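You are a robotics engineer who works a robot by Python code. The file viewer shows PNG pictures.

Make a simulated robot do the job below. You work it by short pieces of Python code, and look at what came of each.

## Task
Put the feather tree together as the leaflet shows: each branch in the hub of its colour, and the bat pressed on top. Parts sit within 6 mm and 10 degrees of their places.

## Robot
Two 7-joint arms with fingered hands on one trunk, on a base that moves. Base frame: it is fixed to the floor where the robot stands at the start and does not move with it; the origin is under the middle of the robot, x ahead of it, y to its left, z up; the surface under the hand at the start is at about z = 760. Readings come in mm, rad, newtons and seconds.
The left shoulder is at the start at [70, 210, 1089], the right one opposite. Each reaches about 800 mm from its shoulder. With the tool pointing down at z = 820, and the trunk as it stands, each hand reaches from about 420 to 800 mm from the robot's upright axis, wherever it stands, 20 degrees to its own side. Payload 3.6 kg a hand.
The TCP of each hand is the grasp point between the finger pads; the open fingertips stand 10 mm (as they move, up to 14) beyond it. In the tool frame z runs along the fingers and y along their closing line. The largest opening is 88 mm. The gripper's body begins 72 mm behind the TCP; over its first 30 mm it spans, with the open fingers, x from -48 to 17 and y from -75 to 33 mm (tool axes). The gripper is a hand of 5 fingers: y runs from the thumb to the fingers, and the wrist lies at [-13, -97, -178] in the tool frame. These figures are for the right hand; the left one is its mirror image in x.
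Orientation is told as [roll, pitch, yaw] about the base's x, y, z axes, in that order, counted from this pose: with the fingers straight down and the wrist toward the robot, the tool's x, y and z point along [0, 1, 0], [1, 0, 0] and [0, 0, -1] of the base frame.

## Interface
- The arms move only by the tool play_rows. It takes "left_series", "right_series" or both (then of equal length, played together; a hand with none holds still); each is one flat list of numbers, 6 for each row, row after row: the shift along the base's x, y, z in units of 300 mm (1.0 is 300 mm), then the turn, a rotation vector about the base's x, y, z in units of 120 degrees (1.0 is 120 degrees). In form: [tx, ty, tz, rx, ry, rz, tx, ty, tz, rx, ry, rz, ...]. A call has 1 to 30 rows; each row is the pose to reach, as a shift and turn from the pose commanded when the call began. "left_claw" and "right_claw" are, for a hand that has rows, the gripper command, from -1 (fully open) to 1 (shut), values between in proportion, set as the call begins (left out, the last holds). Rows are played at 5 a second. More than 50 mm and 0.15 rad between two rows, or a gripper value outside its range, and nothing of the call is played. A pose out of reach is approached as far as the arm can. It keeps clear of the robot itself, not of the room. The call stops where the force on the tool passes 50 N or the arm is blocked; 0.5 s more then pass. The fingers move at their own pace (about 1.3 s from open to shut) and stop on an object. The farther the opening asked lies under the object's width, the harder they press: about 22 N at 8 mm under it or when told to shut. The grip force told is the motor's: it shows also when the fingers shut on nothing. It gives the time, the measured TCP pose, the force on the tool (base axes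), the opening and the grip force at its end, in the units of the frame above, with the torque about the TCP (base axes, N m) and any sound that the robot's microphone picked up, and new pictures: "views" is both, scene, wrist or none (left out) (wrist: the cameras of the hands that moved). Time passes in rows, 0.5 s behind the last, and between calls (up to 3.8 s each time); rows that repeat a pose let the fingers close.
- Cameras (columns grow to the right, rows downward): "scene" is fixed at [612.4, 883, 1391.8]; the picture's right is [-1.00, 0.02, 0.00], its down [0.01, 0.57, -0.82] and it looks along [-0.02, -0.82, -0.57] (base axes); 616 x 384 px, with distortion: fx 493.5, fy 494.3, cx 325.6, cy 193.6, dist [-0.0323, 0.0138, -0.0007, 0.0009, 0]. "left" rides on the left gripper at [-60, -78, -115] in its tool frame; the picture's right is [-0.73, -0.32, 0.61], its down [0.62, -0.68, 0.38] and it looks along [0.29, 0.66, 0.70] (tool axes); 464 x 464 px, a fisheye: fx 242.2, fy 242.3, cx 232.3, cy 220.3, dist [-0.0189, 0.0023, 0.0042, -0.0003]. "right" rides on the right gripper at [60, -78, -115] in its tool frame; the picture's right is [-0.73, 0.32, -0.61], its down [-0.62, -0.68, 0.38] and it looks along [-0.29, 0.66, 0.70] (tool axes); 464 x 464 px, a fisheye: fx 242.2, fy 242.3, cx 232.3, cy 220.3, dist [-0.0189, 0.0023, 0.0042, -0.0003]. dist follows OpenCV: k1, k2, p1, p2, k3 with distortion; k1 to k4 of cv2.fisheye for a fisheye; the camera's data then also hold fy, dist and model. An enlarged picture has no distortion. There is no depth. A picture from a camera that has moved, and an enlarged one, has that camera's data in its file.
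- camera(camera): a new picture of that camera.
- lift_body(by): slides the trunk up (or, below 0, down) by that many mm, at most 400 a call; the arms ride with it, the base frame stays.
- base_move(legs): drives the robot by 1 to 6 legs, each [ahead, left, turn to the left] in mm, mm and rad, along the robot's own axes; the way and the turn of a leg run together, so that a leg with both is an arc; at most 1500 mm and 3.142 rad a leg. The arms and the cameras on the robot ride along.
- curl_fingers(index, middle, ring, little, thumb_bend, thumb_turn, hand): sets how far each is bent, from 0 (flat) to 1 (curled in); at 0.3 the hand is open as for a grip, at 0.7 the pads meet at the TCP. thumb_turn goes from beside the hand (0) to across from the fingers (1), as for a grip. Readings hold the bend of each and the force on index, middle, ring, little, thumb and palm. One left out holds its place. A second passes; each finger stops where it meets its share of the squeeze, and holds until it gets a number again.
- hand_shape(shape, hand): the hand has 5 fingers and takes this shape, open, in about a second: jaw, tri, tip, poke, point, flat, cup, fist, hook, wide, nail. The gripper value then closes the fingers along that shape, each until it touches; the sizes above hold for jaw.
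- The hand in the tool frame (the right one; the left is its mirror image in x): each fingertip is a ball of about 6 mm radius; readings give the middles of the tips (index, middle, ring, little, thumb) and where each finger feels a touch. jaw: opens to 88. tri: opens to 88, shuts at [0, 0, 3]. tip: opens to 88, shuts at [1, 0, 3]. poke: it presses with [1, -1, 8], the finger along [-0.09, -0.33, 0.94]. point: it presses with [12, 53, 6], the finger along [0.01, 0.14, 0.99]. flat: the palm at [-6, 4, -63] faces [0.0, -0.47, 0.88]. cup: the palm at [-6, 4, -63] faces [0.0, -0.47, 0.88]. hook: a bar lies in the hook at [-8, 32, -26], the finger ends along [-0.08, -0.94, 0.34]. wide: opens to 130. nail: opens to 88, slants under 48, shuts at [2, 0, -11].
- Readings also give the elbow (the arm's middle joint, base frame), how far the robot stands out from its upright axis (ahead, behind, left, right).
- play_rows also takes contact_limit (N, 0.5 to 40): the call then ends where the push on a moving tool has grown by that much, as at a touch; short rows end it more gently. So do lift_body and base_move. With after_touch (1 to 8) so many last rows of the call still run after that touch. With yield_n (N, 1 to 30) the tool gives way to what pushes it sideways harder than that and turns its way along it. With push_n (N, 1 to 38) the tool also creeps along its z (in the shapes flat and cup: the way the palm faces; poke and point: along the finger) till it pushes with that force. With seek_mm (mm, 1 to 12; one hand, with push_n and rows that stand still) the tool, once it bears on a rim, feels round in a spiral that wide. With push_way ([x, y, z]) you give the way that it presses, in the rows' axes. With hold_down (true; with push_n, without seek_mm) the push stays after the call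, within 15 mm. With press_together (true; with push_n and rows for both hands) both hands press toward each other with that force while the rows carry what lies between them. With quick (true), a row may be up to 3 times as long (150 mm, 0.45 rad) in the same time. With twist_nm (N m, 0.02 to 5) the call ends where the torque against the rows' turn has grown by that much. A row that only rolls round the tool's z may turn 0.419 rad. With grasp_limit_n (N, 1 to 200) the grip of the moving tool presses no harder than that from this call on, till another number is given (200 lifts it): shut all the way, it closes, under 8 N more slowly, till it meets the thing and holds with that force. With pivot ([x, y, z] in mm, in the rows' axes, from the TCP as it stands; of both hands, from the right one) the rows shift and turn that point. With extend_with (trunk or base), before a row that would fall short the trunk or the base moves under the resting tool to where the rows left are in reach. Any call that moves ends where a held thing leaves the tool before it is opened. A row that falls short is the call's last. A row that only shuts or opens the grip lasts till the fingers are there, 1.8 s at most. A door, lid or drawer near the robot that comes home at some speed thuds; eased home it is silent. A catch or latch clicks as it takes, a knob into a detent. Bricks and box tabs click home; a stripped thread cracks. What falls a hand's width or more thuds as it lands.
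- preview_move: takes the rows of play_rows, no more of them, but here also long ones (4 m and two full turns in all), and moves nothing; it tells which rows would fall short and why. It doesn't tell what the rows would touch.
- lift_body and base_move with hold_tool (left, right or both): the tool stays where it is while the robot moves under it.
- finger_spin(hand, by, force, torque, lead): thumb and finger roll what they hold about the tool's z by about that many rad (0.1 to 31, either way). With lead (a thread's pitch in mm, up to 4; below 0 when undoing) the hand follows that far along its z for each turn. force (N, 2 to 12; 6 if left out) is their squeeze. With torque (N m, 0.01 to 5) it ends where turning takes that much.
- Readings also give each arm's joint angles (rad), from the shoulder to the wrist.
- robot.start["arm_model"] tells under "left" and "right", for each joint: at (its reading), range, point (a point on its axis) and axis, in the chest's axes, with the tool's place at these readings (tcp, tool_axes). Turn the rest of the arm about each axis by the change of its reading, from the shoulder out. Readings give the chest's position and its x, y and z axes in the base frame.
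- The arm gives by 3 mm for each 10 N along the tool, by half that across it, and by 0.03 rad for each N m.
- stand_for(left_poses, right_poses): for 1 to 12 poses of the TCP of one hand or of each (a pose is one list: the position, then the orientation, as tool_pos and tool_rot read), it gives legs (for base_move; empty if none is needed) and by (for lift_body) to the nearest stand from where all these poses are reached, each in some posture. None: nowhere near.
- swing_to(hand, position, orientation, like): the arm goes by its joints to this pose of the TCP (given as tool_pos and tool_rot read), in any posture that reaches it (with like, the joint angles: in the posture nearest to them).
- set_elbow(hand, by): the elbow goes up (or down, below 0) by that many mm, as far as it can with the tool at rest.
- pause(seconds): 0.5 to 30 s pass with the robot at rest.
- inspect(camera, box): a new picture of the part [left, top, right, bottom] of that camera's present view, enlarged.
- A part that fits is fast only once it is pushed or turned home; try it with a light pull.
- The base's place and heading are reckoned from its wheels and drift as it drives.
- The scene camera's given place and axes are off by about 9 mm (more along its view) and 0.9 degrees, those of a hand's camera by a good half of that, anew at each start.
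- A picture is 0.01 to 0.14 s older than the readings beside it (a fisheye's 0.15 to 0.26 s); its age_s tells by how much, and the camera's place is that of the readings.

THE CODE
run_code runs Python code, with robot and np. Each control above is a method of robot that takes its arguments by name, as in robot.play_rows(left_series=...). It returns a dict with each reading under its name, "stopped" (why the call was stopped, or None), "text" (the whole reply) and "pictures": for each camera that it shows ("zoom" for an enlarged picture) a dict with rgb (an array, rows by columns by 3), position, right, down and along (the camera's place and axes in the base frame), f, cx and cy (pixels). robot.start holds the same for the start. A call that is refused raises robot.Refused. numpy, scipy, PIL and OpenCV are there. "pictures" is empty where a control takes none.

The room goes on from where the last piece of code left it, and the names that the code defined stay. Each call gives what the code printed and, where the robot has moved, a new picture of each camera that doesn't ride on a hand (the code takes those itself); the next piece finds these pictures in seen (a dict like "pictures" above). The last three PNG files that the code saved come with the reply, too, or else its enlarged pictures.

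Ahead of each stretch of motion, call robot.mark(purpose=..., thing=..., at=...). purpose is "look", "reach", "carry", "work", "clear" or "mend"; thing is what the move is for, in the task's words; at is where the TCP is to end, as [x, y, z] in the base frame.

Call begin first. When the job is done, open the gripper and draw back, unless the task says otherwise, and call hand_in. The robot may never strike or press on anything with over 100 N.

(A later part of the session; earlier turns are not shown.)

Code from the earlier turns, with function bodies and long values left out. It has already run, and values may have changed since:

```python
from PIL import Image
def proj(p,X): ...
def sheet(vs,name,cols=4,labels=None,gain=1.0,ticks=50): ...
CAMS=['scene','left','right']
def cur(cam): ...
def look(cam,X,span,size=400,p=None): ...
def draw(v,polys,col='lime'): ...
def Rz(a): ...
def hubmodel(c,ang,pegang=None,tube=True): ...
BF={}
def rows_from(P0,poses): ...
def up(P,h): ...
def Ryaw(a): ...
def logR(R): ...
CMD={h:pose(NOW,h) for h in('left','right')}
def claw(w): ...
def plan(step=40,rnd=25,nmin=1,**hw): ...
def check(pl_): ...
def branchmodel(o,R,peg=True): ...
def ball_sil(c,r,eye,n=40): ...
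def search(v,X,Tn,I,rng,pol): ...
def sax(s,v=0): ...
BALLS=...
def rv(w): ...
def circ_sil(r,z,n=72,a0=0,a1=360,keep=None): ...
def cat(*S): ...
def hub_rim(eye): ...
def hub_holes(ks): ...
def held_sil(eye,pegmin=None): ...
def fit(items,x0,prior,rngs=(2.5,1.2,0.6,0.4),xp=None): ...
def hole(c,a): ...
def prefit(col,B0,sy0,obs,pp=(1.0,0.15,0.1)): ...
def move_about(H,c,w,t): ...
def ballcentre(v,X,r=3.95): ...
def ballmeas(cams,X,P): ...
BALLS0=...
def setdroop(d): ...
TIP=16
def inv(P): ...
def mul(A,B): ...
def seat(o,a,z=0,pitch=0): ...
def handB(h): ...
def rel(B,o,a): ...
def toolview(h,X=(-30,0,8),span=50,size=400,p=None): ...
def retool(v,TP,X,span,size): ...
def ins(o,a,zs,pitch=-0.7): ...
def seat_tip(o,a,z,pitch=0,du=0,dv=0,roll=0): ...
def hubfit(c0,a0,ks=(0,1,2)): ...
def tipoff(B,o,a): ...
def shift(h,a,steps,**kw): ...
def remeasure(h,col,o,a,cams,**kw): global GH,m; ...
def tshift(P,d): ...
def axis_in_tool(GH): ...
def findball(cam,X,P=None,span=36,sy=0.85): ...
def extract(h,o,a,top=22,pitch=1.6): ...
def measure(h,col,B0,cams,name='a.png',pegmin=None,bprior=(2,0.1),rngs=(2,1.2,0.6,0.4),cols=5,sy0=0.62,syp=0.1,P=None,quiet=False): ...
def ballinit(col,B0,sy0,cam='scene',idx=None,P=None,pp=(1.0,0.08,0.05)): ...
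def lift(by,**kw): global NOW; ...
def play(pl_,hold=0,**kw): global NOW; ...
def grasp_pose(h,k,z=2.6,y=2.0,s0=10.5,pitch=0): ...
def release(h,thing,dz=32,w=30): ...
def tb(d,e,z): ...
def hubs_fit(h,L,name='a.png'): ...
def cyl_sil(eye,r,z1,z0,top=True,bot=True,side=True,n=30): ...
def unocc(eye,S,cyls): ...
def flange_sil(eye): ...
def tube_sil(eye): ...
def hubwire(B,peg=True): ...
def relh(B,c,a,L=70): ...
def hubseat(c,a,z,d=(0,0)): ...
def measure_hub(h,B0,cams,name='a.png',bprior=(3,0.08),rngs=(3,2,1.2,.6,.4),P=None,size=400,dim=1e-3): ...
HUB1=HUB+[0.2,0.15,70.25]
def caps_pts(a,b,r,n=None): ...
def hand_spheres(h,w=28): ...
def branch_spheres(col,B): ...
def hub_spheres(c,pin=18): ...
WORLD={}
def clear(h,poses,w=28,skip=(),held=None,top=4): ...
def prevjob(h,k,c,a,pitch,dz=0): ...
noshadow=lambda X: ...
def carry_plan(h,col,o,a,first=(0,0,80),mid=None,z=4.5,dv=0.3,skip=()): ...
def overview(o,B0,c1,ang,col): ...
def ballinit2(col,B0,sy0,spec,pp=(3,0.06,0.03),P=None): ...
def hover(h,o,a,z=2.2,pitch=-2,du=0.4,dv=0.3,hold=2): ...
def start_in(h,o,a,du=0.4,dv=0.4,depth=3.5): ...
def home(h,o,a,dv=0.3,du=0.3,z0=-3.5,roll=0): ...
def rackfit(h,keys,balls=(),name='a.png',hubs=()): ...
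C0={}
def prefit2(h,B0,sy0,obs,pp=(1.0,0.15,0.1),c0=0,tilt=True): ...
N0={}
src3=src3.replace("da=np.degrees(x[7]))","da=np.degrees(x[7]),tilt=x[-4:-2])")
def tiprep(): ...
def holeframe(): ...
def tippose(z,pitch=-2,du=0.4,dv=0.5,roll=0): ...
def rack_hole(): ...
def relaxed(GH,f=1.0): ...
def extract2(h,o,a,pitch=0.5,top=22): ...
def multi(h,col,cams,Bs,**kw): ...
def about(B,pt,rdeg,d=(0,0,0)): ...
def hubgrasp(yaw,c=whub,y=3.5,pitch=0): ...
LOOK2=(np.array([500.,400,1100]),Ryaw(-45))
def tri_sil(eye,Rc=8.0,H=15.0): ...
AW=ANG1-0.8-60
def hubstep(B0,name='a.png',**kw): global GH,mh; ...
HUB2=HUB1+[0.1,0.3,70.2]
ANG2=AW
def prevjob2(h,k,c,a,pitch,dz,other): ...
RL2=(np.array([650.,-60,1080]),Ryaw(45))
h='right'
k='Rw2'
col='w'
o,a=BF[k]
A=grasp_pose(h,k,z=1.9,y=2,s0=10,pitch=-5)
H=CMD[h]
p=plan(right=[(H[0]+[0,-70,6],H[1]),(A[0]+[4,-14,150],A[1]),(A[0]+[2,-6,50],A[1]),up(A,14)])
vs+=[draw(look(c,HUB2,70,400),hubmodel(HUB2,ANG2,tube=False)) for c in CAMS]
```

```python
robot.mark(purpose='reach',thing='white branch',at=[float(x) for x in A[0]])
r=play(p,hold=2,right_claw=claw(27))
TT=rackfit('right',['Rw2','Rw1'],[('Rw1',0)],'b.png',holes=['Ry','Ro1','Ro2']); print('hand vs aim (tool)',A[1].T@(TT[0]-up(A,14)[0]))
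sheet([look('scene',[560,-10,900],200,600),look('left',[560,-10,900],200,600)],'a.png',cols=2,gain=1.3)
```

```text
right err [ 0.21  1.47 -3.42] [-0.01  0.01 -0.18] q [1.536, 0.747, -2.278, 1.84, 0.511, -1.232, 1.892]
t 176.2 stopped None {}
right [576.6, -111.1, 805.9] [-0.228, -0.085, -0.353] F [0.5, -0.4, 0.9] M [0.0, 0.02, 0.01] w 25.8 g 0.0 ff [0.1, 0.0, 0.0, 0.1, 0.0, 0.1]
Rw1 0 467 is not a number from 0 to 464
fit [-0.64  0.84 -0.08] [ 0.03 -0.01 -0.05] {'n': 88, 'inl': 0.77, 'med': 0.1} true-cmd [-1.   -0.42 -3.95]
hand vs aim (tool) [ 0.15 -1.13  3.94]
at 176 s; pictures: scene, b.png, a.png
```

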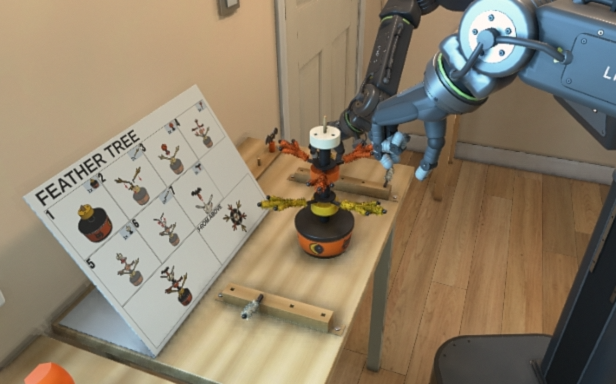

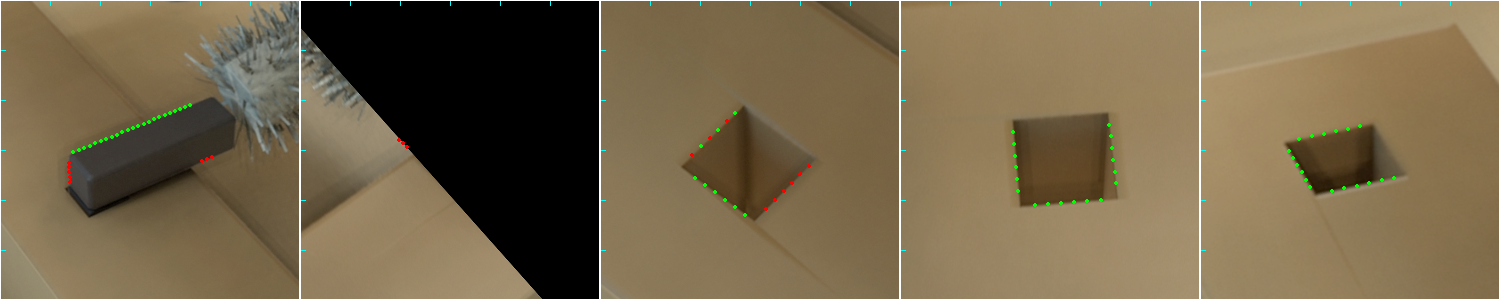

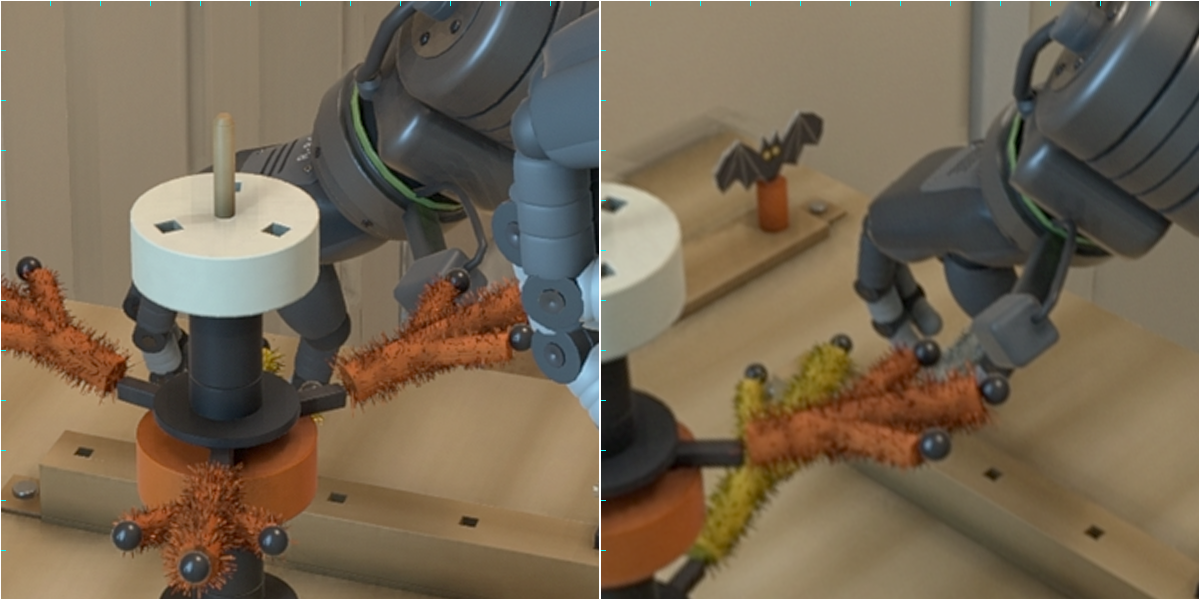

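```python
CMD[h]=TT
r=play(plan(step=7,right=[A]),hold=1)
TT=rackfit('right',['Rw2'],[],'b.png',holes=['Ry','Ro1','Ro2']); print('hand vs aim (tool)',A[1].T@(TT[0]-A[0]),np.degrees(logR(A[1].T@TT[1])))
```

```text
right err [1.71 1.07 2.88] [0.24 0.04 0.01] q [1.511, 0.74, -2.272, 1.813, 0.501, -1.213, 1.897]
t 176.9 stopped None {}
right [578.1, -111.5, 798.2] [-0.224, -0.083, -0.35] F [-0.6, 0.2, -0.1] M [0.0, -0.05, 0.06] w 25.8 g 0.0 ff [0.1, 0.0, 0.0, 0.1, 0.0, 0.1]
fit [-0.11  0.62 -1.  ] [ 0.02 -0.03 -0.06] {'n': 85, 'inl': 0.8, 'med': 0.104} true-cmd [0.43 0.44 2.91]
hand vs aim (tool) [-0.1   0.5  -2.93] [ 0.06  0.16 -0.16]
at 177 s; pictures: scene, b.png
```

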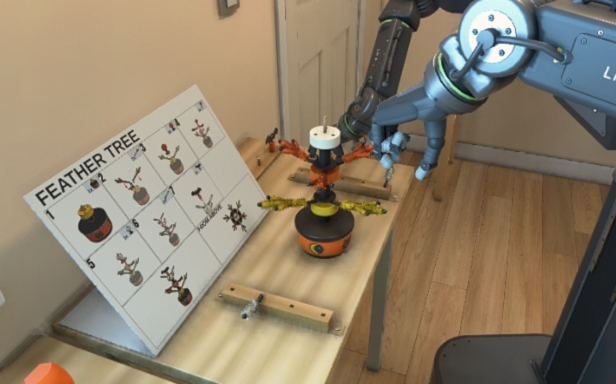

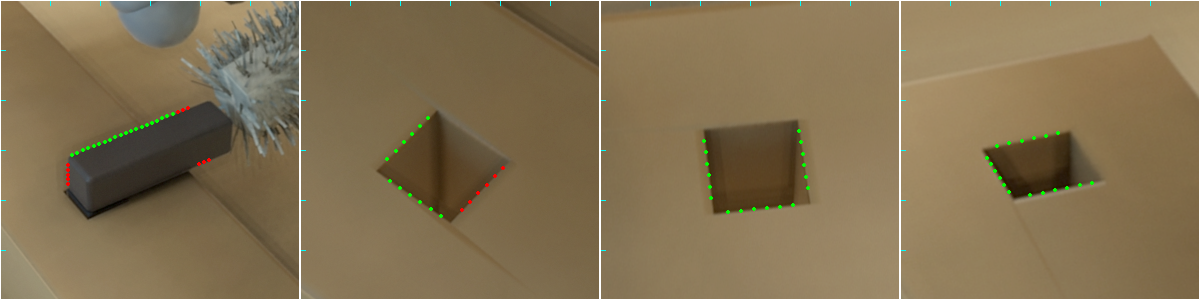

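```python
CMD[h]=TT
r=play({h:[A]},hold=1)
TT=rackfit('right',['Rw2'],[],None,holes=['Ry','Ro1','Ro2']); d=A[1].T@(TT[0]-A[0]); print('hand vs aim (tool)',d); CMD[h]=TT
if abs(d[2])<1.3 and abs(d[1])<1.5:
    r=play({h:[tshift(TT,(0,-d[1]*0.6,max(-d[2],0)*0.8))]},hold=3,right_claw=1,grasp_limit_n=7.5); print(r['right_fingertips'],r['right_touch'])
    GH=mul(inv((o,Rz(a))),CMD[h])
    Image.fromarray(cur('right')['rgb']).resize((800,800)).save('b.png')
    sheet([look('right',o+Rz(a)@[25,0,8],80,500),look('left',o+Rz(a)@[25,0,8],100,500),look('scene',o+Rz(a)@[25,0,8],100,500)],'a.png',cols=3,gain=1.3)
```

```text
right err [-0.49  1.57 -0.92] [0.24 0.04 0.01] q [1.501, 0.737, -2.272, 1.805, 0.496, -1.208, 1.901]
t 177.5 stopped None {}
right [575.9, -111.0, 794.4] [-0.224, -0.083, -0.35] F [-0.3, 0.4, -0.2] M [0.01, 0.0, 0.01] w 25.8 g 0.0 ff [0.0, 0.0, 0.1, 0.1, 0.0, 0.0]
fit [-0.66 -0.28 -0.69] [ 0.01 -0.04 -0.08] {'n': 85, 'inl': 0.81, 'med': 0.117} true-cmd [ 0.46  0.33 -0.94]
hand vs aim (tool) [0.67 0.24 0.84]
right err [-0.82  1.29  0.03] [ 0.1  -0.02 -0.12] q [1.501, 0.737, -2.272, 1.805, 0.496, -1.208, 1.902]
t 179.5 stopped None {}
right [575.9, -110.9, 794.4] [-0.224, -0.083, -0.35] F [-0.1, -0.3, -0.8] M [-0.04, 0.0, 0.0] w 10.1 g 7.6 ff [2.9, 2.3, 0.1, 0.1, 5.3, 0.0]
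[[7.2, 8.7, 2.2], [-7.8, 8.8, 3.0], [-21.1, -6.6, -52.5], [-30.4, -6.0, -57.7], [-0.8, -9.5, 2.6]] [[6.9, 5.8, 2.2], [-7.0, 5.0, 1.0], None, None, [0.0, -5.6, 0.8]]
at 180 s; pictures: scene, b.png, a.png
```

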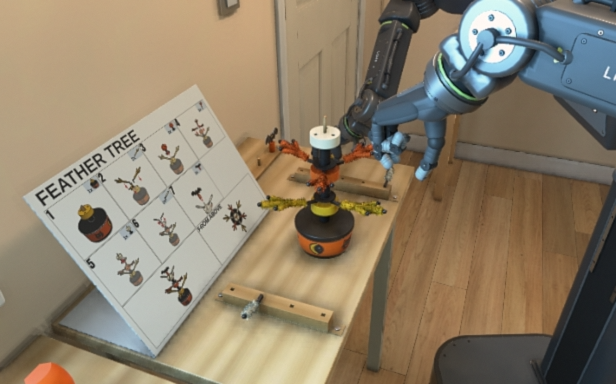

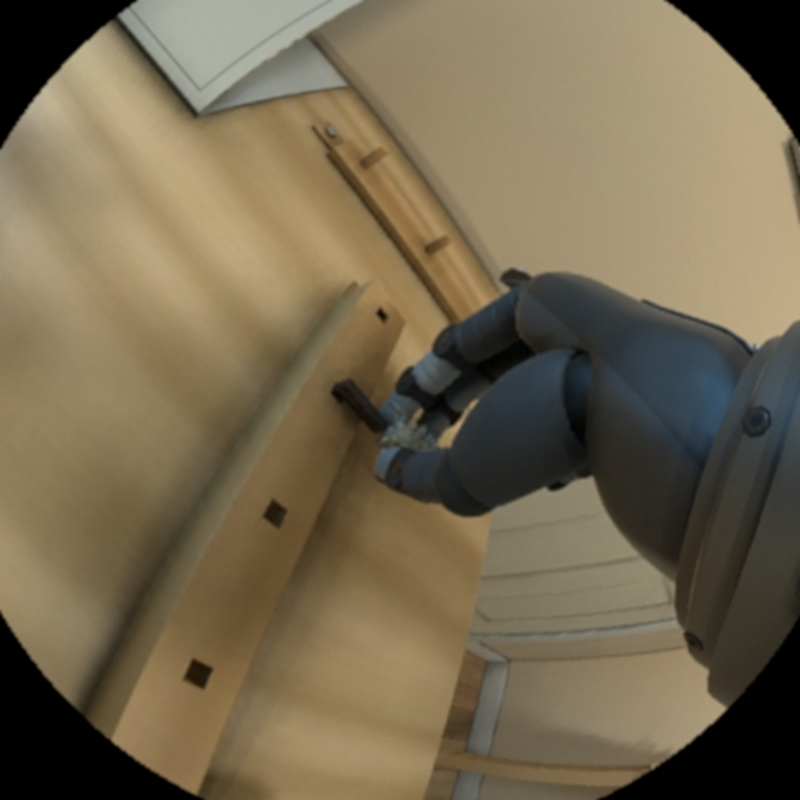

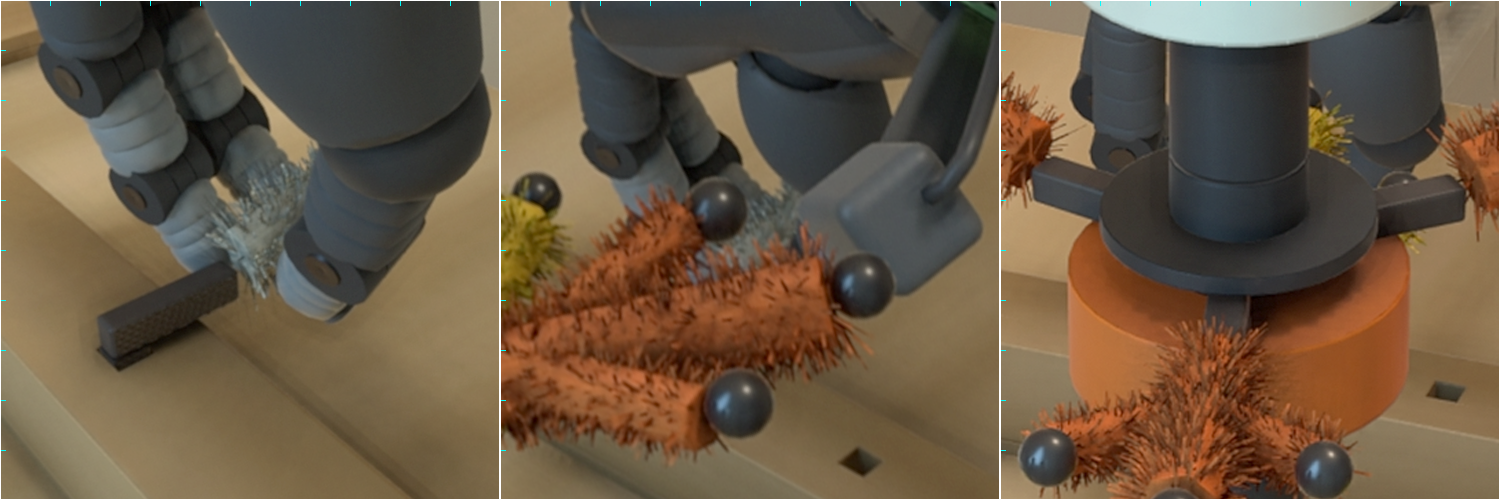

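```python
src4=src3.replace("        if 'hub' in s:","""        for k in s.get('rholes',[]):
            o,a=BF[k]; R=Rz(a); tf=lambda x,c=c,o=o,R=R:comp(ctf(x,c),(R,o)); add(o,20,tf,[(lambda e:rack_hole(),1)],k)
        if 'hub' in s:""")
open('meas5.py','w').write(src4); exec(compile(src4,'meas5.py','exec'),globals())
N0['right']=(-0.06,0); C0['right']=1.5
camsR=dict(right=dict(rholes=['Ry','Ro1','Ro2']))
remeasure(h,col,o,a,camsR,pegmin=0,sy0=.8,syp=.08,B0=(o,Rz(a)@rv(np.radians([0,0,-4]))),bprior=(.3,.025),npri=.02,name='d.png',rngs=(2,1.2,.8,.6,.4)); axis_in_tool(GH)
```

```text
right cam err [-0.63  0.07  1.16] [-0.01  0.03 -0.1 ]
{'n': 93, 'inl': 1.0, 'med': 0.024} branch change [ 0.15 -0.42  0.53] [-0.31  0.14  0.95] sy 0.996 hub turn -0.0 c 1.5 n [-0.06  0.  ] hub tilt [0. 0.]
  seat: origin [0.35 0.04 0.44] peg tip [  0.44   0.04 -15.56] rot [-0.01 -0.34 -3.05]
hand [ 0.23  0.17 -1.83] [ 0.03 -0.1   0.03]
slip [-0.01  1.66 -2.44] [0.09 0.4  3.08] hand in branch [28.87 -0.33  7.03]
stem axis in tool [ 6.75  0.84 -1.35] [-10.29  -0.05  -1.87]
at 180 s; pictures: d.png
```

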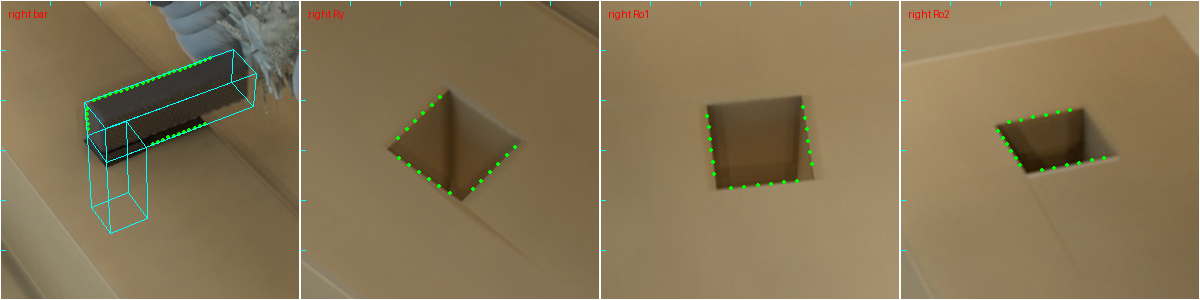

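```python
camsR=dict(right=dict(rholes=['Ry','Ro1','Ro2'],keep=noshadow))
remeasure(h,col,o,a,camsR,pegmin=0,sy0=.8,syp=.02,B0=(o,Rz(a)@rv(np.radians([0,0,-4]))),bprior=(.25,.025),npri=.02,name='d.png',rngs=(2,1.2,.8,.6,.4)); axis_in_tool(GH)
aT=ANG2; HUBX=HUB2; oT=hole(HUB2,aT)
rows=[mul(seat_tip(o,a,z-TIP,0.3),relaxed(GH,0.8)) for z in(0.5,3,22)]
for P_ in rows: print(Rz(-a)@(P_[0]-CMD[h][0]),np.degrees(logR(Rz(-a)@P_[1]@CMD[h][1].T@Rz(a))))
print(clear(h,rows,w=10,skip=('Rw2',)))
```

```text
right cam err [-0.63  0.07  1.19] [-0.01  0.04 -0.1 ]
{'n': 85, 'inl': 0.96, 'med': 0.026} branch change [ 0.29 -0.43  0.6 ] [0.06 0.16 1.32] sy 0.8 hub turn 0.0 c 1.5 n [-0.07 -0.  ] hub tilt [ 0. -0.]
  seat: origin [0.27 0.08 0.6 ] peg tip [  0.28   0.03 -15.4 ] rot [-0.17 -0.01 -2.68]
hand [ 0.01 -0.   -0.03] [ 0.01 -0.01  0.  ]
slip [ 0.04 -0.24 -0.02] [ 0.18 -0.32 -0.36] hand in branch [28.91 -0.57  7.01]
stem axis in tool [ 6.77  1.04 -1.39] [-10.28   0.26  -1.81]
[-0.12  1.32 -0.26] [0.65 0.51 0.58]
[-0.12  1.32  2.24] [0.65 0.51 0.58]
[-0.12  1.32 21.24] [0.65 0.51 0.58]
[(('cam', 'Y2'), 22, 0), (('palm', 'Y2'), 52, 0), (('cam', 'O1'), 52, 2), (('thumb', 'Y2'), 75, 2)]
at 180 s; pictures: d.png
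```

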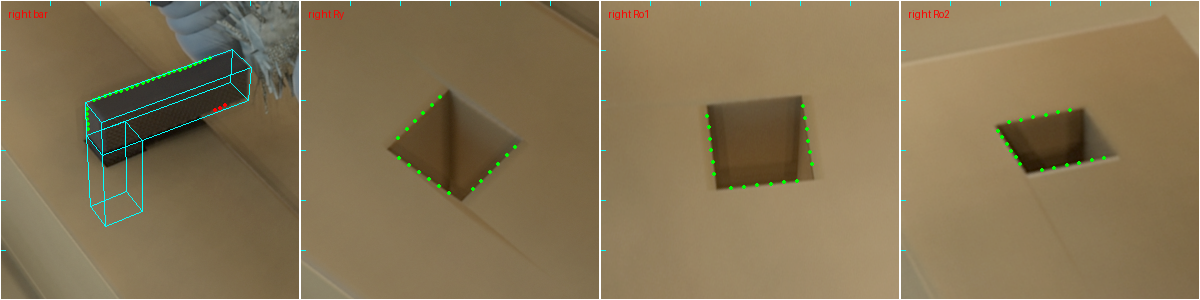

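```python
robot.mark(purpose='carry',thing='white branch',at=[float(x) for x in mul(seat(oT,aT),GH)[0]])
rows=[mul(seat_tip(o,a,z-TIP,0.3),relaxed(GH,0.8)) for z in(1.8,4.5,8.5,13,18,23)]
r=play({h:rows},contact_limit=4); print(r['right_fingertips'],r['right_touch']); del WORLD['Rw2']
camsR=dict(right=dict(rholes=['Ry','Ro1','Ro2']))
B0=handB(h); Bs=[about(B0,(30,0,9),r_,d_) for r_,d_ in[((0,0,0),(0,0,0)),((0,0,2.5),(0,0,0)),((0,2,0),(0,0,0)),((0,-2,2),(0,0,-1))]]
mm=multi(h,col,camsR,Bs,pegmin=-12,sy0=.68,syp=.04,npri=.02,bprior=(.7,.04),rngs=(2,1.2,.8,.6,.4))
remeasure(h,col,o,a,camsR,pegmin=-12,sy0=mm['sy'],syp=.04,B0=mm['B'],bprior=(.7,.04),npri=.02,name='d.png',rngs=(1.2,.8,.6,.4)); axis_in_tool(GH)
```

```text
right err [-1.66  0.04  3.54] [-0.21 -0.09 -0.76] q [1.545, 0.775, -2.257, 1.866, 0.501, -1.243, 1.88]
t 181.2 stopped None {}
right [576.4, -112.8, 818.3] [-0.219, -0.099, -0.351] F [0.0, -1.0, 0.6] M [0.0, -0.03, 0.03] w 9.1 g 7.7 ff [2.7, 2.5, 0.0, 0.0, 5.1, 0.0]
[[7.2, 8.7, 2.2], [-7.8, 8.8, 3.0], [-20.9, -4.2, -55.5], [-30.6, -5.1, -59.3], [-0.8, -9.5, 2.6]] [[7.0, 4.6, 2.4], [-6.2, 4.3, 1.0], None, None, [-0.1, -5.1, 0.2]]
{'n': 124, 'inl': 0.97, 'med': 0.018} 120 [588.05 -86.98 807.99] 0.747
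{'n': 124, 'inl': 0.98, 'med': 0.02} 122 [587.76 -86.73 808.28] 0.743
{'n': 124, 'inl': 0.96, 'med': 0.018} 119 [587.89 -86.75 808.24] 0.743
{'n': 124, 'inl': 1.0, 'med': 0.017} 124 [588.28 -87.33 807.55] 0.753
right cam err [-0.23  0.96  2.75] [ 0.03  0.04 -0.09]
{'n': 124, 'inl': 1.0, 'med': 0.016} branch change [-0.01  0.06  0.01] [0.44 0.31 0.1 ] sy 0.757 hub turn 0.0 c 1.5 n [-0.06  0.  ] hub tilt [0. 0.]
  seat: origin [ 1.46 -0.26 22.73] peg tip [ 1.11 -0.54  6.74] rot [-1.02  1.26  0.12]
hand [ 0.98 -0.85 -0.36] [-0.28 -0.13 -0.57]
slip [-0.55 -0.72  0.37] [ 1.74 -0.94 -2.78] hand in branch [28.36 -1.29  7.38]
stem axis in tool [ 6.34  1.37 -0.96] [-10.73   1.49  -1.  ]
at 181 s; pictures: scene, d.png
```

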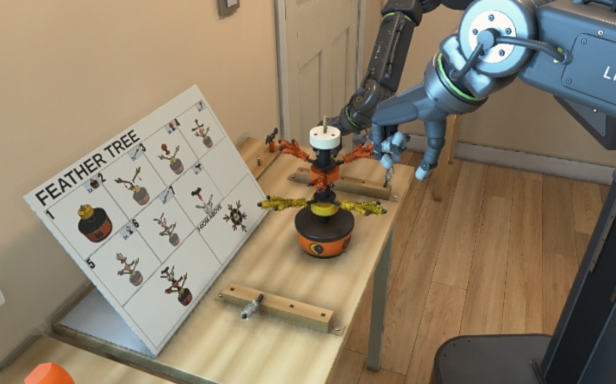

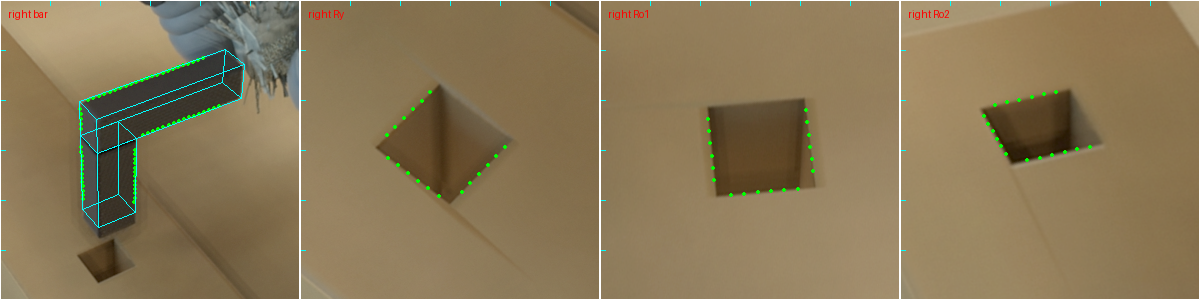

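```python
H=CMD[h]; Ht=mul(seat_tip(oT,aT,5.5,-2,0.4,0.3),GH)
def blendR(R1,R2,f): return rv(logR(R2@R1.T)*f)@R1
w=[(H[0]+[4,-10,110],blendR(H[1],Ht[1],0.03)),(np.array([625,-50,1030.]),blendR(H[1],Ht[1],0.45)),(Ht[0]+[14,-8,26],blendR(H[1],Ht[1],0.97)),Ht]
p=plan(step=42,right=w); tail=[mul(seat_tip(oT,aT,zz,pt,0.4,0.3),GH) for zz,pt in[(0,-4),(-10,-4),(-20,-4)]]
check({h:p[h]+tail}); print(clear(h,p[h][:-4],w=9,held=lambda B:branch_spheres(col,B),top=6)); print(clear(h,p[h][-4:],w=9,held=lambda B:branch_spheres(col,B),top=6)); print(Ht)
```

```text
{'right': 29} ['every row is in reach']
[(('held', 'hub2'), 22, 21), (('cam', 'Y2'), 38, 0), (('fing', 'hub2'), 38, 21), (('cam', 'O1'), 47, 1), (('thumb', 'hub2'), 52, 21), (('palm', 'Y2'), 65, 0)]
[(('held', 'hub2'), 3, 3), (('fing', 'hub2'), 26, 3), (('thumb', 'hub2'), 30, 3), (('palm', 'hub2'), 53, 3), (('curl', 'hub2'), 53, 3), (('held', 'hub1'), 57, 3)]
(array([ 629.33,  150.32, 1034.68]), array([[-0.88, -0.43,  0.2 ],
       [-0.39,  0.9 ,  0.22],
       [-0.27,  0.12, -0.96]]))
at 181 s; pictures: scene
```

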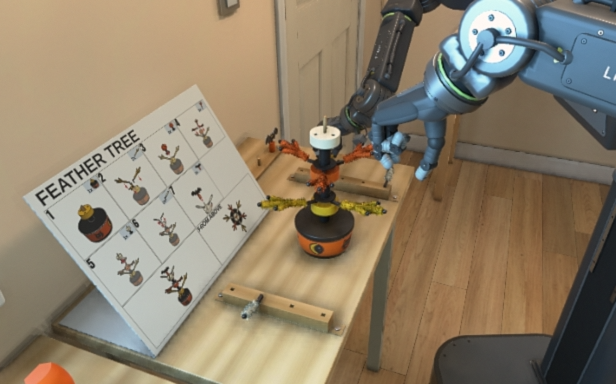

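```python
r=play(p,hold=3,grasp_limit_n=8); print(r['right_fingertips'],r['right_touch'])
v2=overview(oT,handB(h),HUB2,ANG2,col)
```

```text
right err [-1.03 -0.52  4.22] [-0.07  0.07 -0.06] q [1.607, 0.464, -1.616, 1.272, 2.3, -1.096, -1.471]
t 187.8 stopped None {}
right [628.3, 149.8, 1038.9] [-0.276, -0.116, 2.018] F [0.4, 1.1, 0.3] M [0.03, -0.01, 0.0] w 7.7 g 8.2 ff [3.4, 2.6, 0.0, 0.0, 6.0, 0.0]
[[7.3, 8.3, 3.2], [-7.8, 8.8, 3.0], [-20.9, -4.2, -55.5], [-30.6, -5.1, -59.3], [0.5, -9.5, 2.0]] [[6.5, 5.1, 0.8], [-6.7, 4.3, 0.4], None, None, [0.2, -4.8, 1.3]]
at 188 s; pictures: scene, b.png
```

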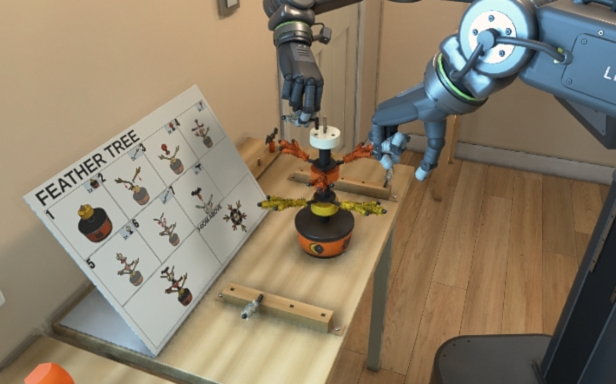

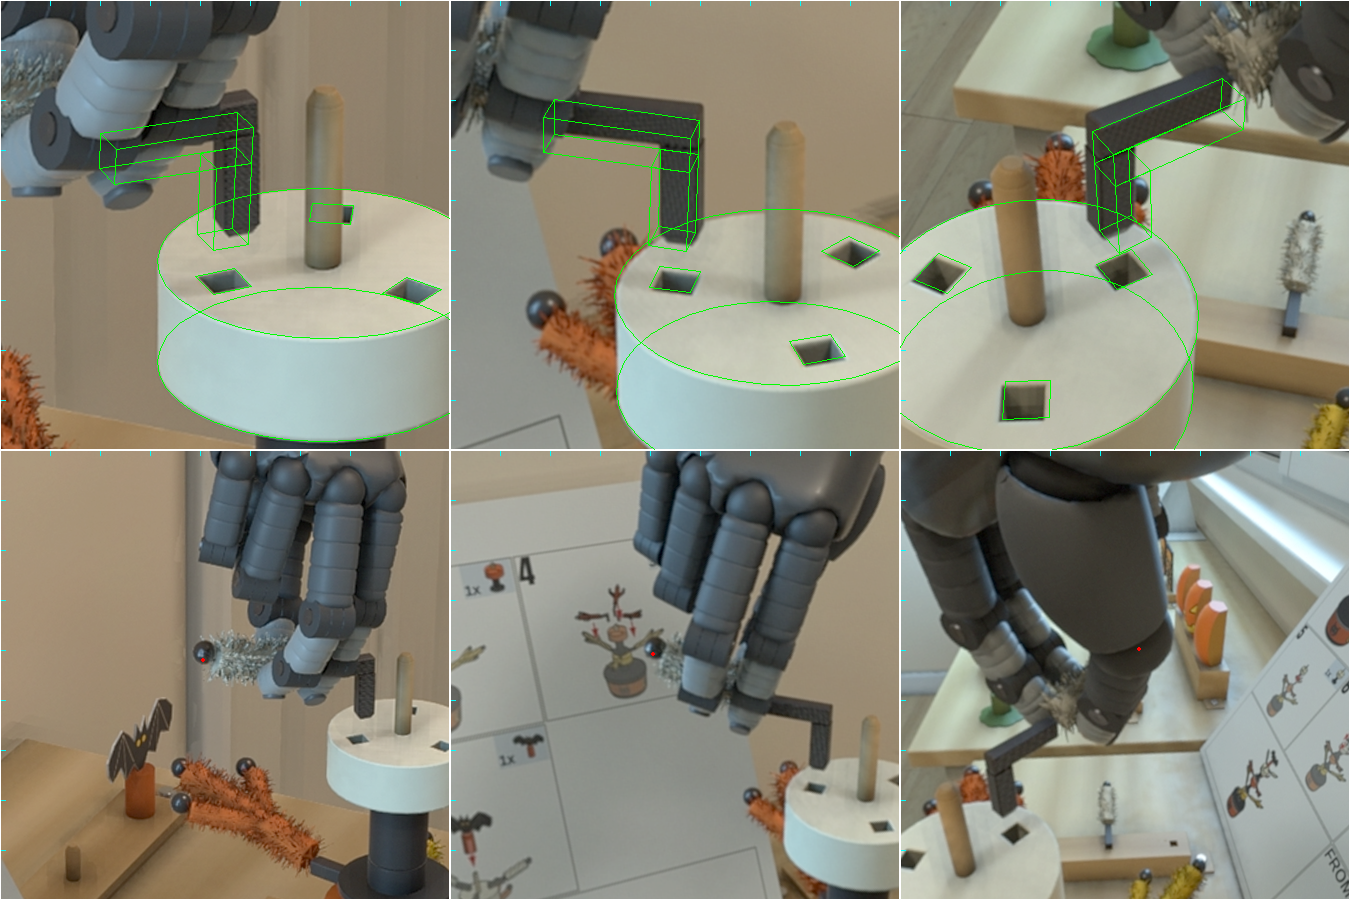

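```python
camsT=dict(right=dict(hub=(HUB2,ANG2,[0,1,2])),left=dict(hub=(HUB2,ANG2,[0,1,2]),balls=[0],keep=lambda X:X[:,0]<13),scene=dict(hub=(HUB2,ANG2,[0,1]),balls=[0],keep=lambda X:X[:,0]<3.5))
B0=handB(h); Bs=[about(B0,(58,0,16),r_,d_) for r_,d_ in[((0,2,0),(-1.3,0,1)),((0,1,0),(-1.3,0,2)),((0,2,-1),(-1.3,0,1))]]
mm=multi(h,col,camsT,Bs,pegmin=-12,sy0=.68,npri=.03,rngs=(2,1.2,.8,.6,.4))
remeasure(h,col,oT,aT,camsT,B0=mm['B'],sy0=mm['sy'],npri=.03,name='d.png',cols=4,rngs=(1.2,.8,.6,.4)); axis_in_tool(GH); t=tiprep()
```

```text
{'n': 724, 'inl': 0.84, 'med': 0.068} 608 [ 602.23  139.28 1030.36] 0.714
{'n': 725, 'inl': 0.83, 'med': 0.067} 602 [ 602.23  139.31 1030.4 ] 0.711
{'n': 725, 'inl': 0.84, 'med': 0.07} 609 [ 602.21  139.31 1030.38] 0.711
right cam err [-0.56 -1.47  1.27] [ 0.04  0.08 -0.  ]
left cam err [-0.91  1.08  0.09] [-0.07  0.05  0.02]
scene cam err [-0.08  0.29  0.37] [ 0. -0. -0.]
{'n': 714, 'inl': 0.84, 'med': 0.067} branch change [-0.02  0.02  0.01] [0.77 0.37 0.44] sy 0.713 hub turn -0.06 c 1.5 n [-0.05  0.02] hub tilt [-0.27  0.1 ]
  seat: origin [-1.34  0.04 25.57] peg tip [-1.29  0.81  9.58] rot [ 2.75 -0.18  0.39]
hand [0.58 1.64 0.96] [-0.   -0.17  0.08]
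slip [ 1.5   1.94 -2.25] [-2.83 -1.97 -0.26] hand in branch [29.86  0.65  5.13]
stem axis in tool [ 7.12 -0.37 -3.94] [-9.94 -0.43 -3.41]
TIP vs hole [-1.33  0.79  9.64] rot [ 2.95 -0.38  0.46] visual [-1.29  2.    9.78]
at 188 s; pictures: d.png
```

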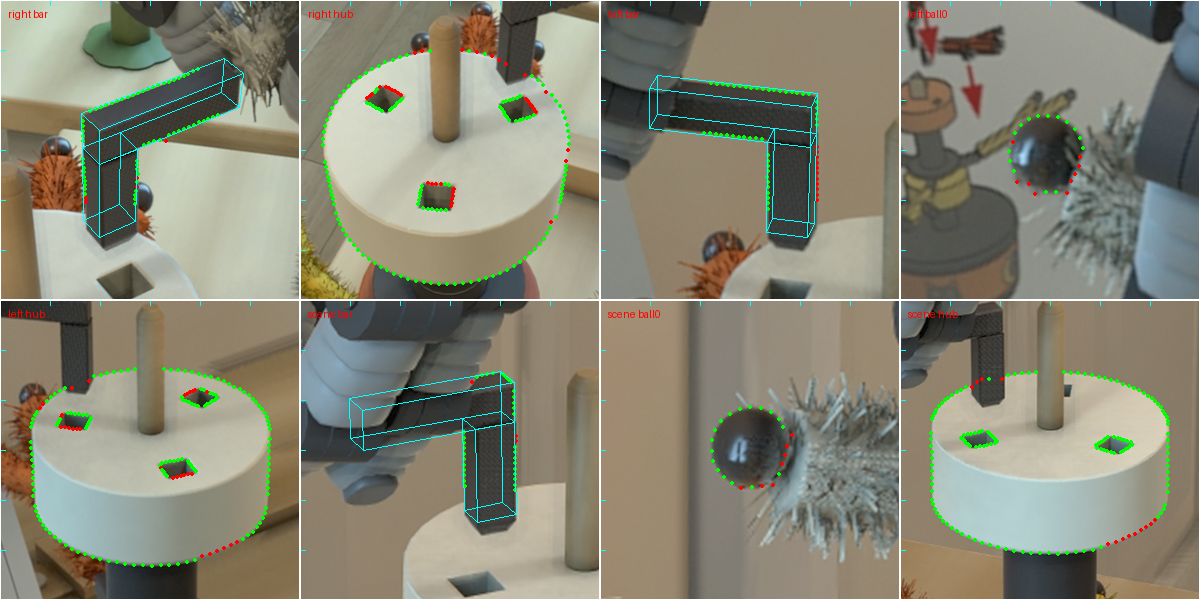

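```python
N0['right']=(-0.04,0.02)
Ht=tippose(2.2,-2,0.4,-0.3,0.5); H=CMD[h]; print(Rz(-aT)@(Ht[0]-H[0]),np.degrees(logR(Ht[1]@H[1].T)))
r=play(plan(step=5,right=[Ht]),hold=2)
remeasure(h,col,oT,aT,camsT,npri=.02,name='d.png',cols=4,rngs=(2,1.2,.8,.6,.4)); t=tiprep()
```

```text
[ 1.09 -0.45 -6.62] [-1.57 -2.47 -0.49]
right err [-0.36 -2.29  2.68] [-0.1   0.48 -0.19] q [1.614, 0.469, -1.634, 1.302, 2.253, -1.058, -1.456]
t 189.3 stopped None {}
right [630.0, 149.8, 1031.7] [-0.299, -0.074, 2.011] F [0.0, 0.5, -0.4] M [-0.02, 0.01, -0.03] w 7.7 g 7.8 ff [3.3, 2.6, 0.0, 0.0, 5.8, 0.1]
right cam err [ 0.01 -1.56  1.27] [ 0.   -0.11  0.06]
left cam err [-0.7   1.06  0.51] [ 0.07 -0.07 -0.03]
scene cam err [-0.02  0.14  0.27] [-0.  0. -0.]
{'n': 704, 'inl': 0.82, 'med': 0.058} branch change [ 0.67 -0.33  0.7 ] [ 0.37  0.65 -0.28] sy 0.69 hub turn -0.25 c 1.5 n [-0.05  0.04] hub tilt [-0.31  0.11]
  seat: origin [ 0.36 -0.86 18.95] peg tip [ 0.74 -0.61  2.96] rot [ 0.89 -1.35 -0.35]
hand [ 0.48 -0.58  0.5 ] [-0.05  0.46 -0.1 ]
slip [-0.02  0.09 -0.1 ] [-0.45  0.    0.19] hand in branch [29.84  0.74  5.03]
TIP vs hole [ 0.73 -0.55  3.02] rot [ 1.13 -1.58 -0.1 ] visual [0.76 0.45 3.07]
at 189 s; pictures: scene, d.png
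```

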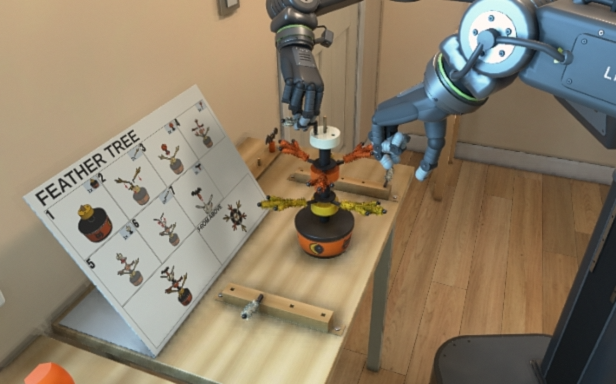

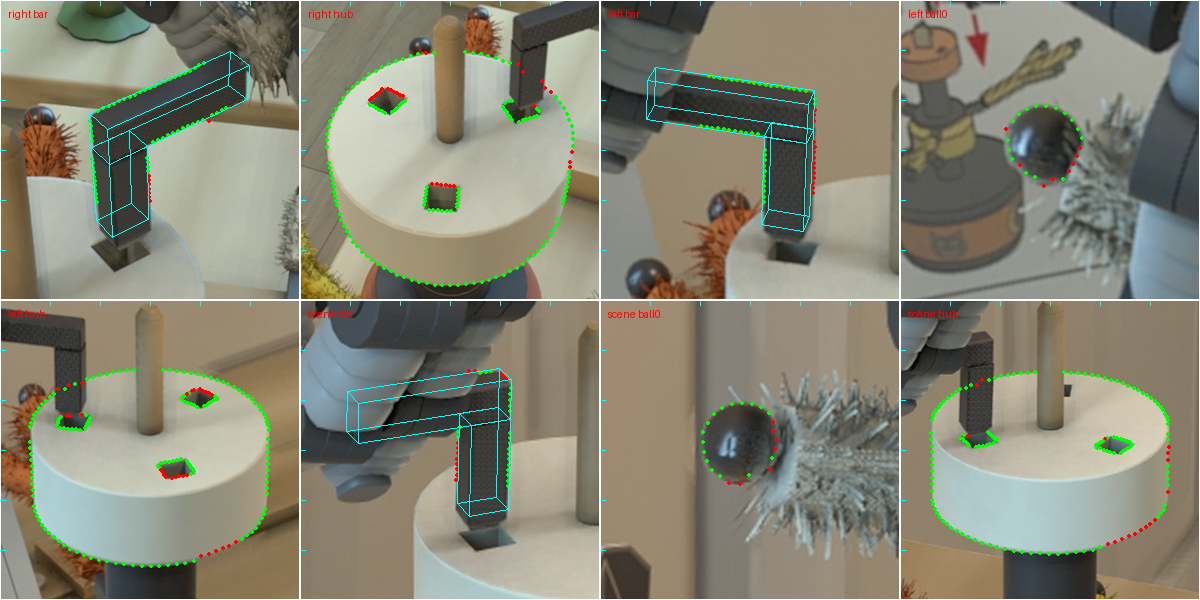

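```python
r=shift(h,aT,[[-0.4,0.35,-1.2],[-0.4,0.35,-3.7],[-0.4,0.35,-6.4]],contact_limit=2.5)
camsT['right']['hub']=(HUB2,ANG2,[1,2]); camsT['left']['hub']=(HUB2,ANG2,[1,2]); camsT['scene']['hub']=(HUB2,ANG2,[1])
remeasure(h,col,oT,aT,camsT,npri=.02,name='d.png',cols=4,pegmin=-9,rngs=(2,1.2,.8,.6,.4)); t=tiprep()
```

```text
right err [-0.73 -1.61  3.08] [-0.04  0.02 -0.09] q [1.604, 0.469, -1.634, 1.304, 2.248, -1.051, -1.459]
t 190.4 stopped None {}
right [629.8, 150.3, 1026.2] [-0.299, -0.074, 2.011] F [0.6, -0.5, 0.3] M [0.0, 0.01, 0.01] w 7.7 g 7.7 ff [3.3, 2.8, 0.0, 0.0, 5.9, 0.1]
right cam err [-0.95 -0.81  0.61] [ 0.03 -0.08  0.06]
left cam err [-0.61  1.    0.4 ] [ 0.04 -0.06 -0.03]
scene cam err [0.05 0.14 0.26] [-0.  0. -0.]
{'n': 631, 'inl': 0.82, 'med': 0.058} branch change [ 0.15 -0.49  1.07] [0.19 0.5  0.11] sy 0.689 hub turn -0.1 c 1.5 n [-0.05  0.04] hub tilt [-0.33  0.2 ]
  seat: origin [-0.12 -1.02 13.72] peg tip [ 0.15 -0.67 -2.28] rot [ 1.26 -0.98 -0.25]
hand [-0.09 -0.68  1.14] [ 0.01 -0.18  0.01]
slip [-0.04 -0.18  0.17] [-0.44 -0.55 -0.08] hand in branch [29.8   0.56  5.2 ]
TIP vs hole [ 0.16 -0.63 -2.18] rot [ 1.48 -1.3  -0.14] visual [ 0.2   0.36 -2.13]
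at 190 s; pictures: scene, d.png
```

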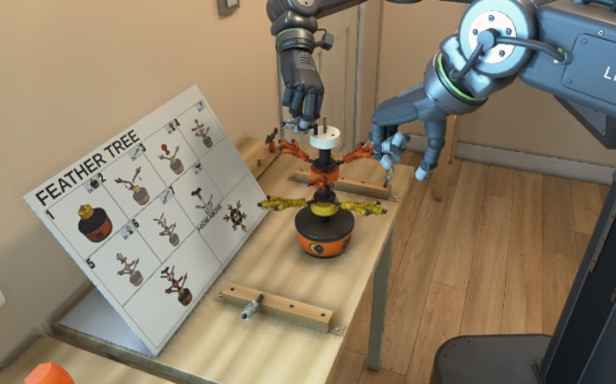

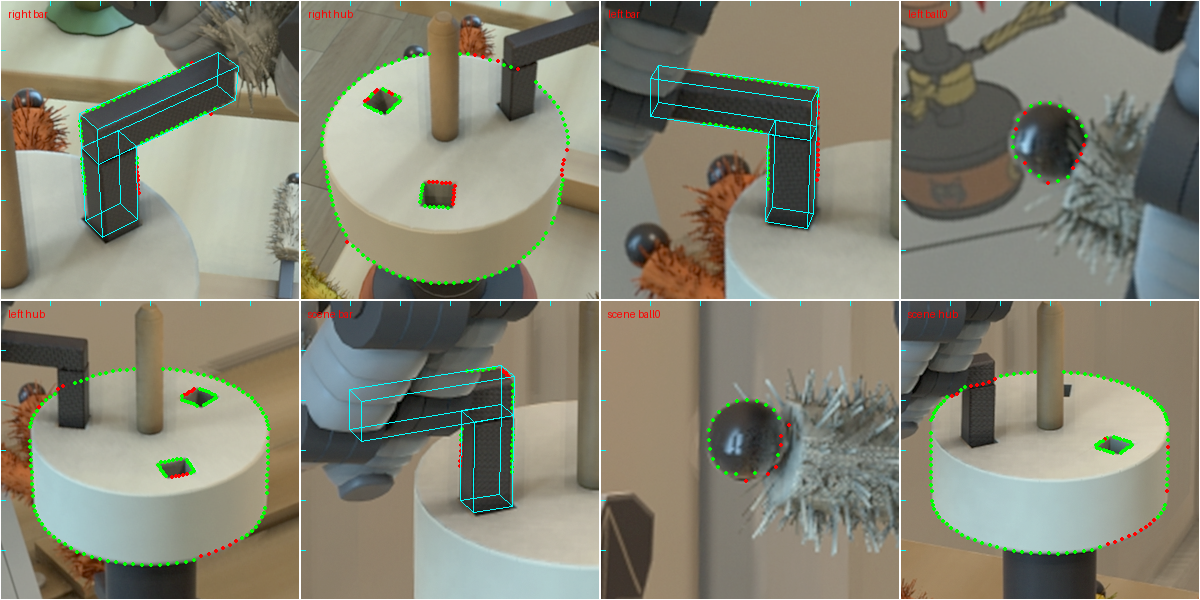

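```python
rows=[tippose(z,pt,0.3,-0.5,1.0) for z,pt in[(-4.5,-1.4),(-7.5,-1.6),(-11,-1.6),(-14.3,-1.5),(-17,-1.5)]]
check({h:rows}); r=play({h:rows},contact_limit=2.5)
remeasure(h,col,oT,aT,camsT,npri=.02,name='d.png',cols=4,pegmin=0,rngs=(2,1.2,.8,.6,.4)); t=tiprep()
```

```text
{'right': 5} ['every row is in reach']
right err [-2.17 -0.34  0.46] [-0.24  0.14 -0.19] q [1.595, 0.466, -1.655, 1.311, 2.238, -1.025, -1.464]
t 192.0 stopped None {}
right [628.4, 151.2, 1010.0] [-0.302, -0.062, 2.012] F [0.5, -0.2, 1.0] M [-0.01, -0.03, 0.0] w 7.7 g 7.9 ff [2.8, 3.4, 0.0, 0.0, 6.0, 0.0]
right cam err [-1.42  0.41  1.16] [ 0.07 -0.03  0.01]
left cam err [-0.85  1.83  0.5 ] [-0.06  0.04  0.05]
scene cam err [-0.03  0.27  0.15] [-0.  0. -0.]
{'n': 569, 'inl': 0.8, 'med': 0.07} branch change [0.01 0.49 0.37] [1.39 3.17 0.93] sy 0.685 hub turn -0.28 c 1.5 n [-0.03  0.02] hub tilt [-0.68  0.43]
  seat: origin [-0.04 -0.48 -0.12] peg tip [ -0.37   0.45 -16.09] rot [3.35 1.16 0.79]
hand [-0.23  0.8  -1.16] [-0.13  0.01 -0.06]
slip [-0.5   0.18 -0.98] [-2.7  -2.28 -0.91] hand in branch [29.3   0.74  4.22]
TIP vs hole [ -0.18   0.66 -15.89] rot [3.79 0.49 1.09] visual [ -0.17   1.38 -15.85]
at 192 s; pictures: scene, d.png
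```

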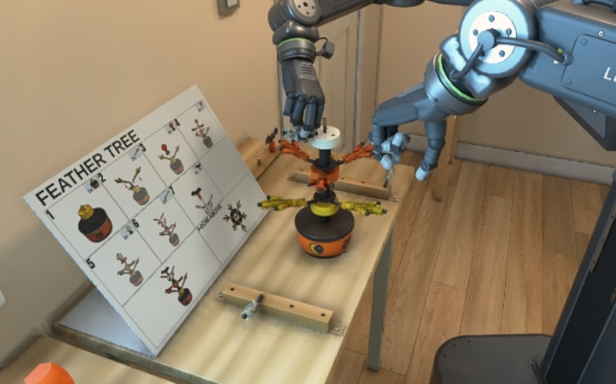

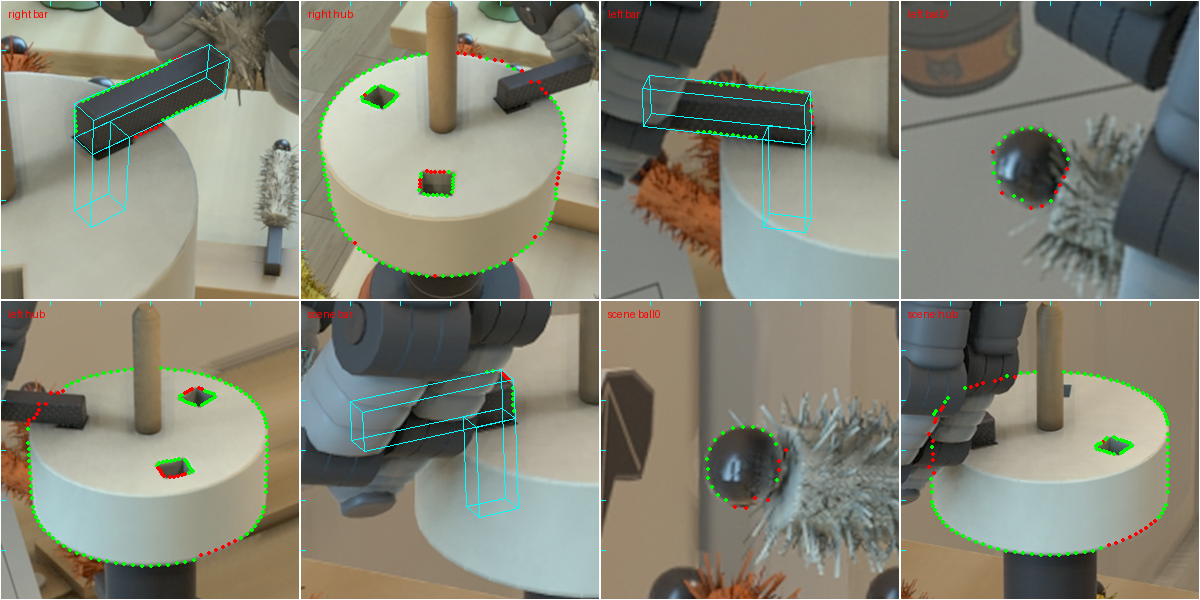

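```python
r=release('right','white branch',dz=40,w=32)
WORLD['W0']=branch_spheres('w',(oT,Rz(aT)))
k='Rw1'; o,a=BF[k]
A=grasp_pose(h,k,z=2.4,y=1.8,s0=10,pitch=4); H=CMD[h]
w=[(H[0]+[2,-50,22],blendR(H[1],A[1],0.12)),(np.array([555,-60,1020.]),blendR(H[1],A[1],0.65)),(A[0]+[10,-14,90],blendR(H[1],A[1],0.98)),up(A,14)]
p=plan(step=44,right=w); check({h:p[h]+[A]}); print(clear(h,p[h],w=32,skip=('Rw1',),top=6))
sheet([look('scene',HUB2,160,500),look('left',HUB2,160,500)],'a.png',cols=2,gain=1.3)
```

```text
right err [ 0.67 -0.98  0.82] [-0.1   0.13 -0.13] q [1.66, 0.466, -1.639, 1.304, 2.265, -1.077, -1.433]
t 194.6 stopped None {}
right [630.7, 151.2, 1049.2] [-0.302, -0.062, 2.012] F [0.8, 0.6, -0.2] M [-0.01, 0.0, 0.01] w 32.7 g 0.0 ff [0.1, 0.1, 0.0, 0.0, 0.0, 0.0]
{'right': 25} ['every row is in reach']
[(('fing', 'W0'), 25, 0), (('fing', 'hub2'), 30, 1), (('thumb', 'W0'), 31, 0), (('thumb', 'hub2'), 42, 0), (('curl', 'W0'), 57, 0), (('curl', 'hub2'), 65, 0)]
at 195 s; pictures: scene, a.png
```

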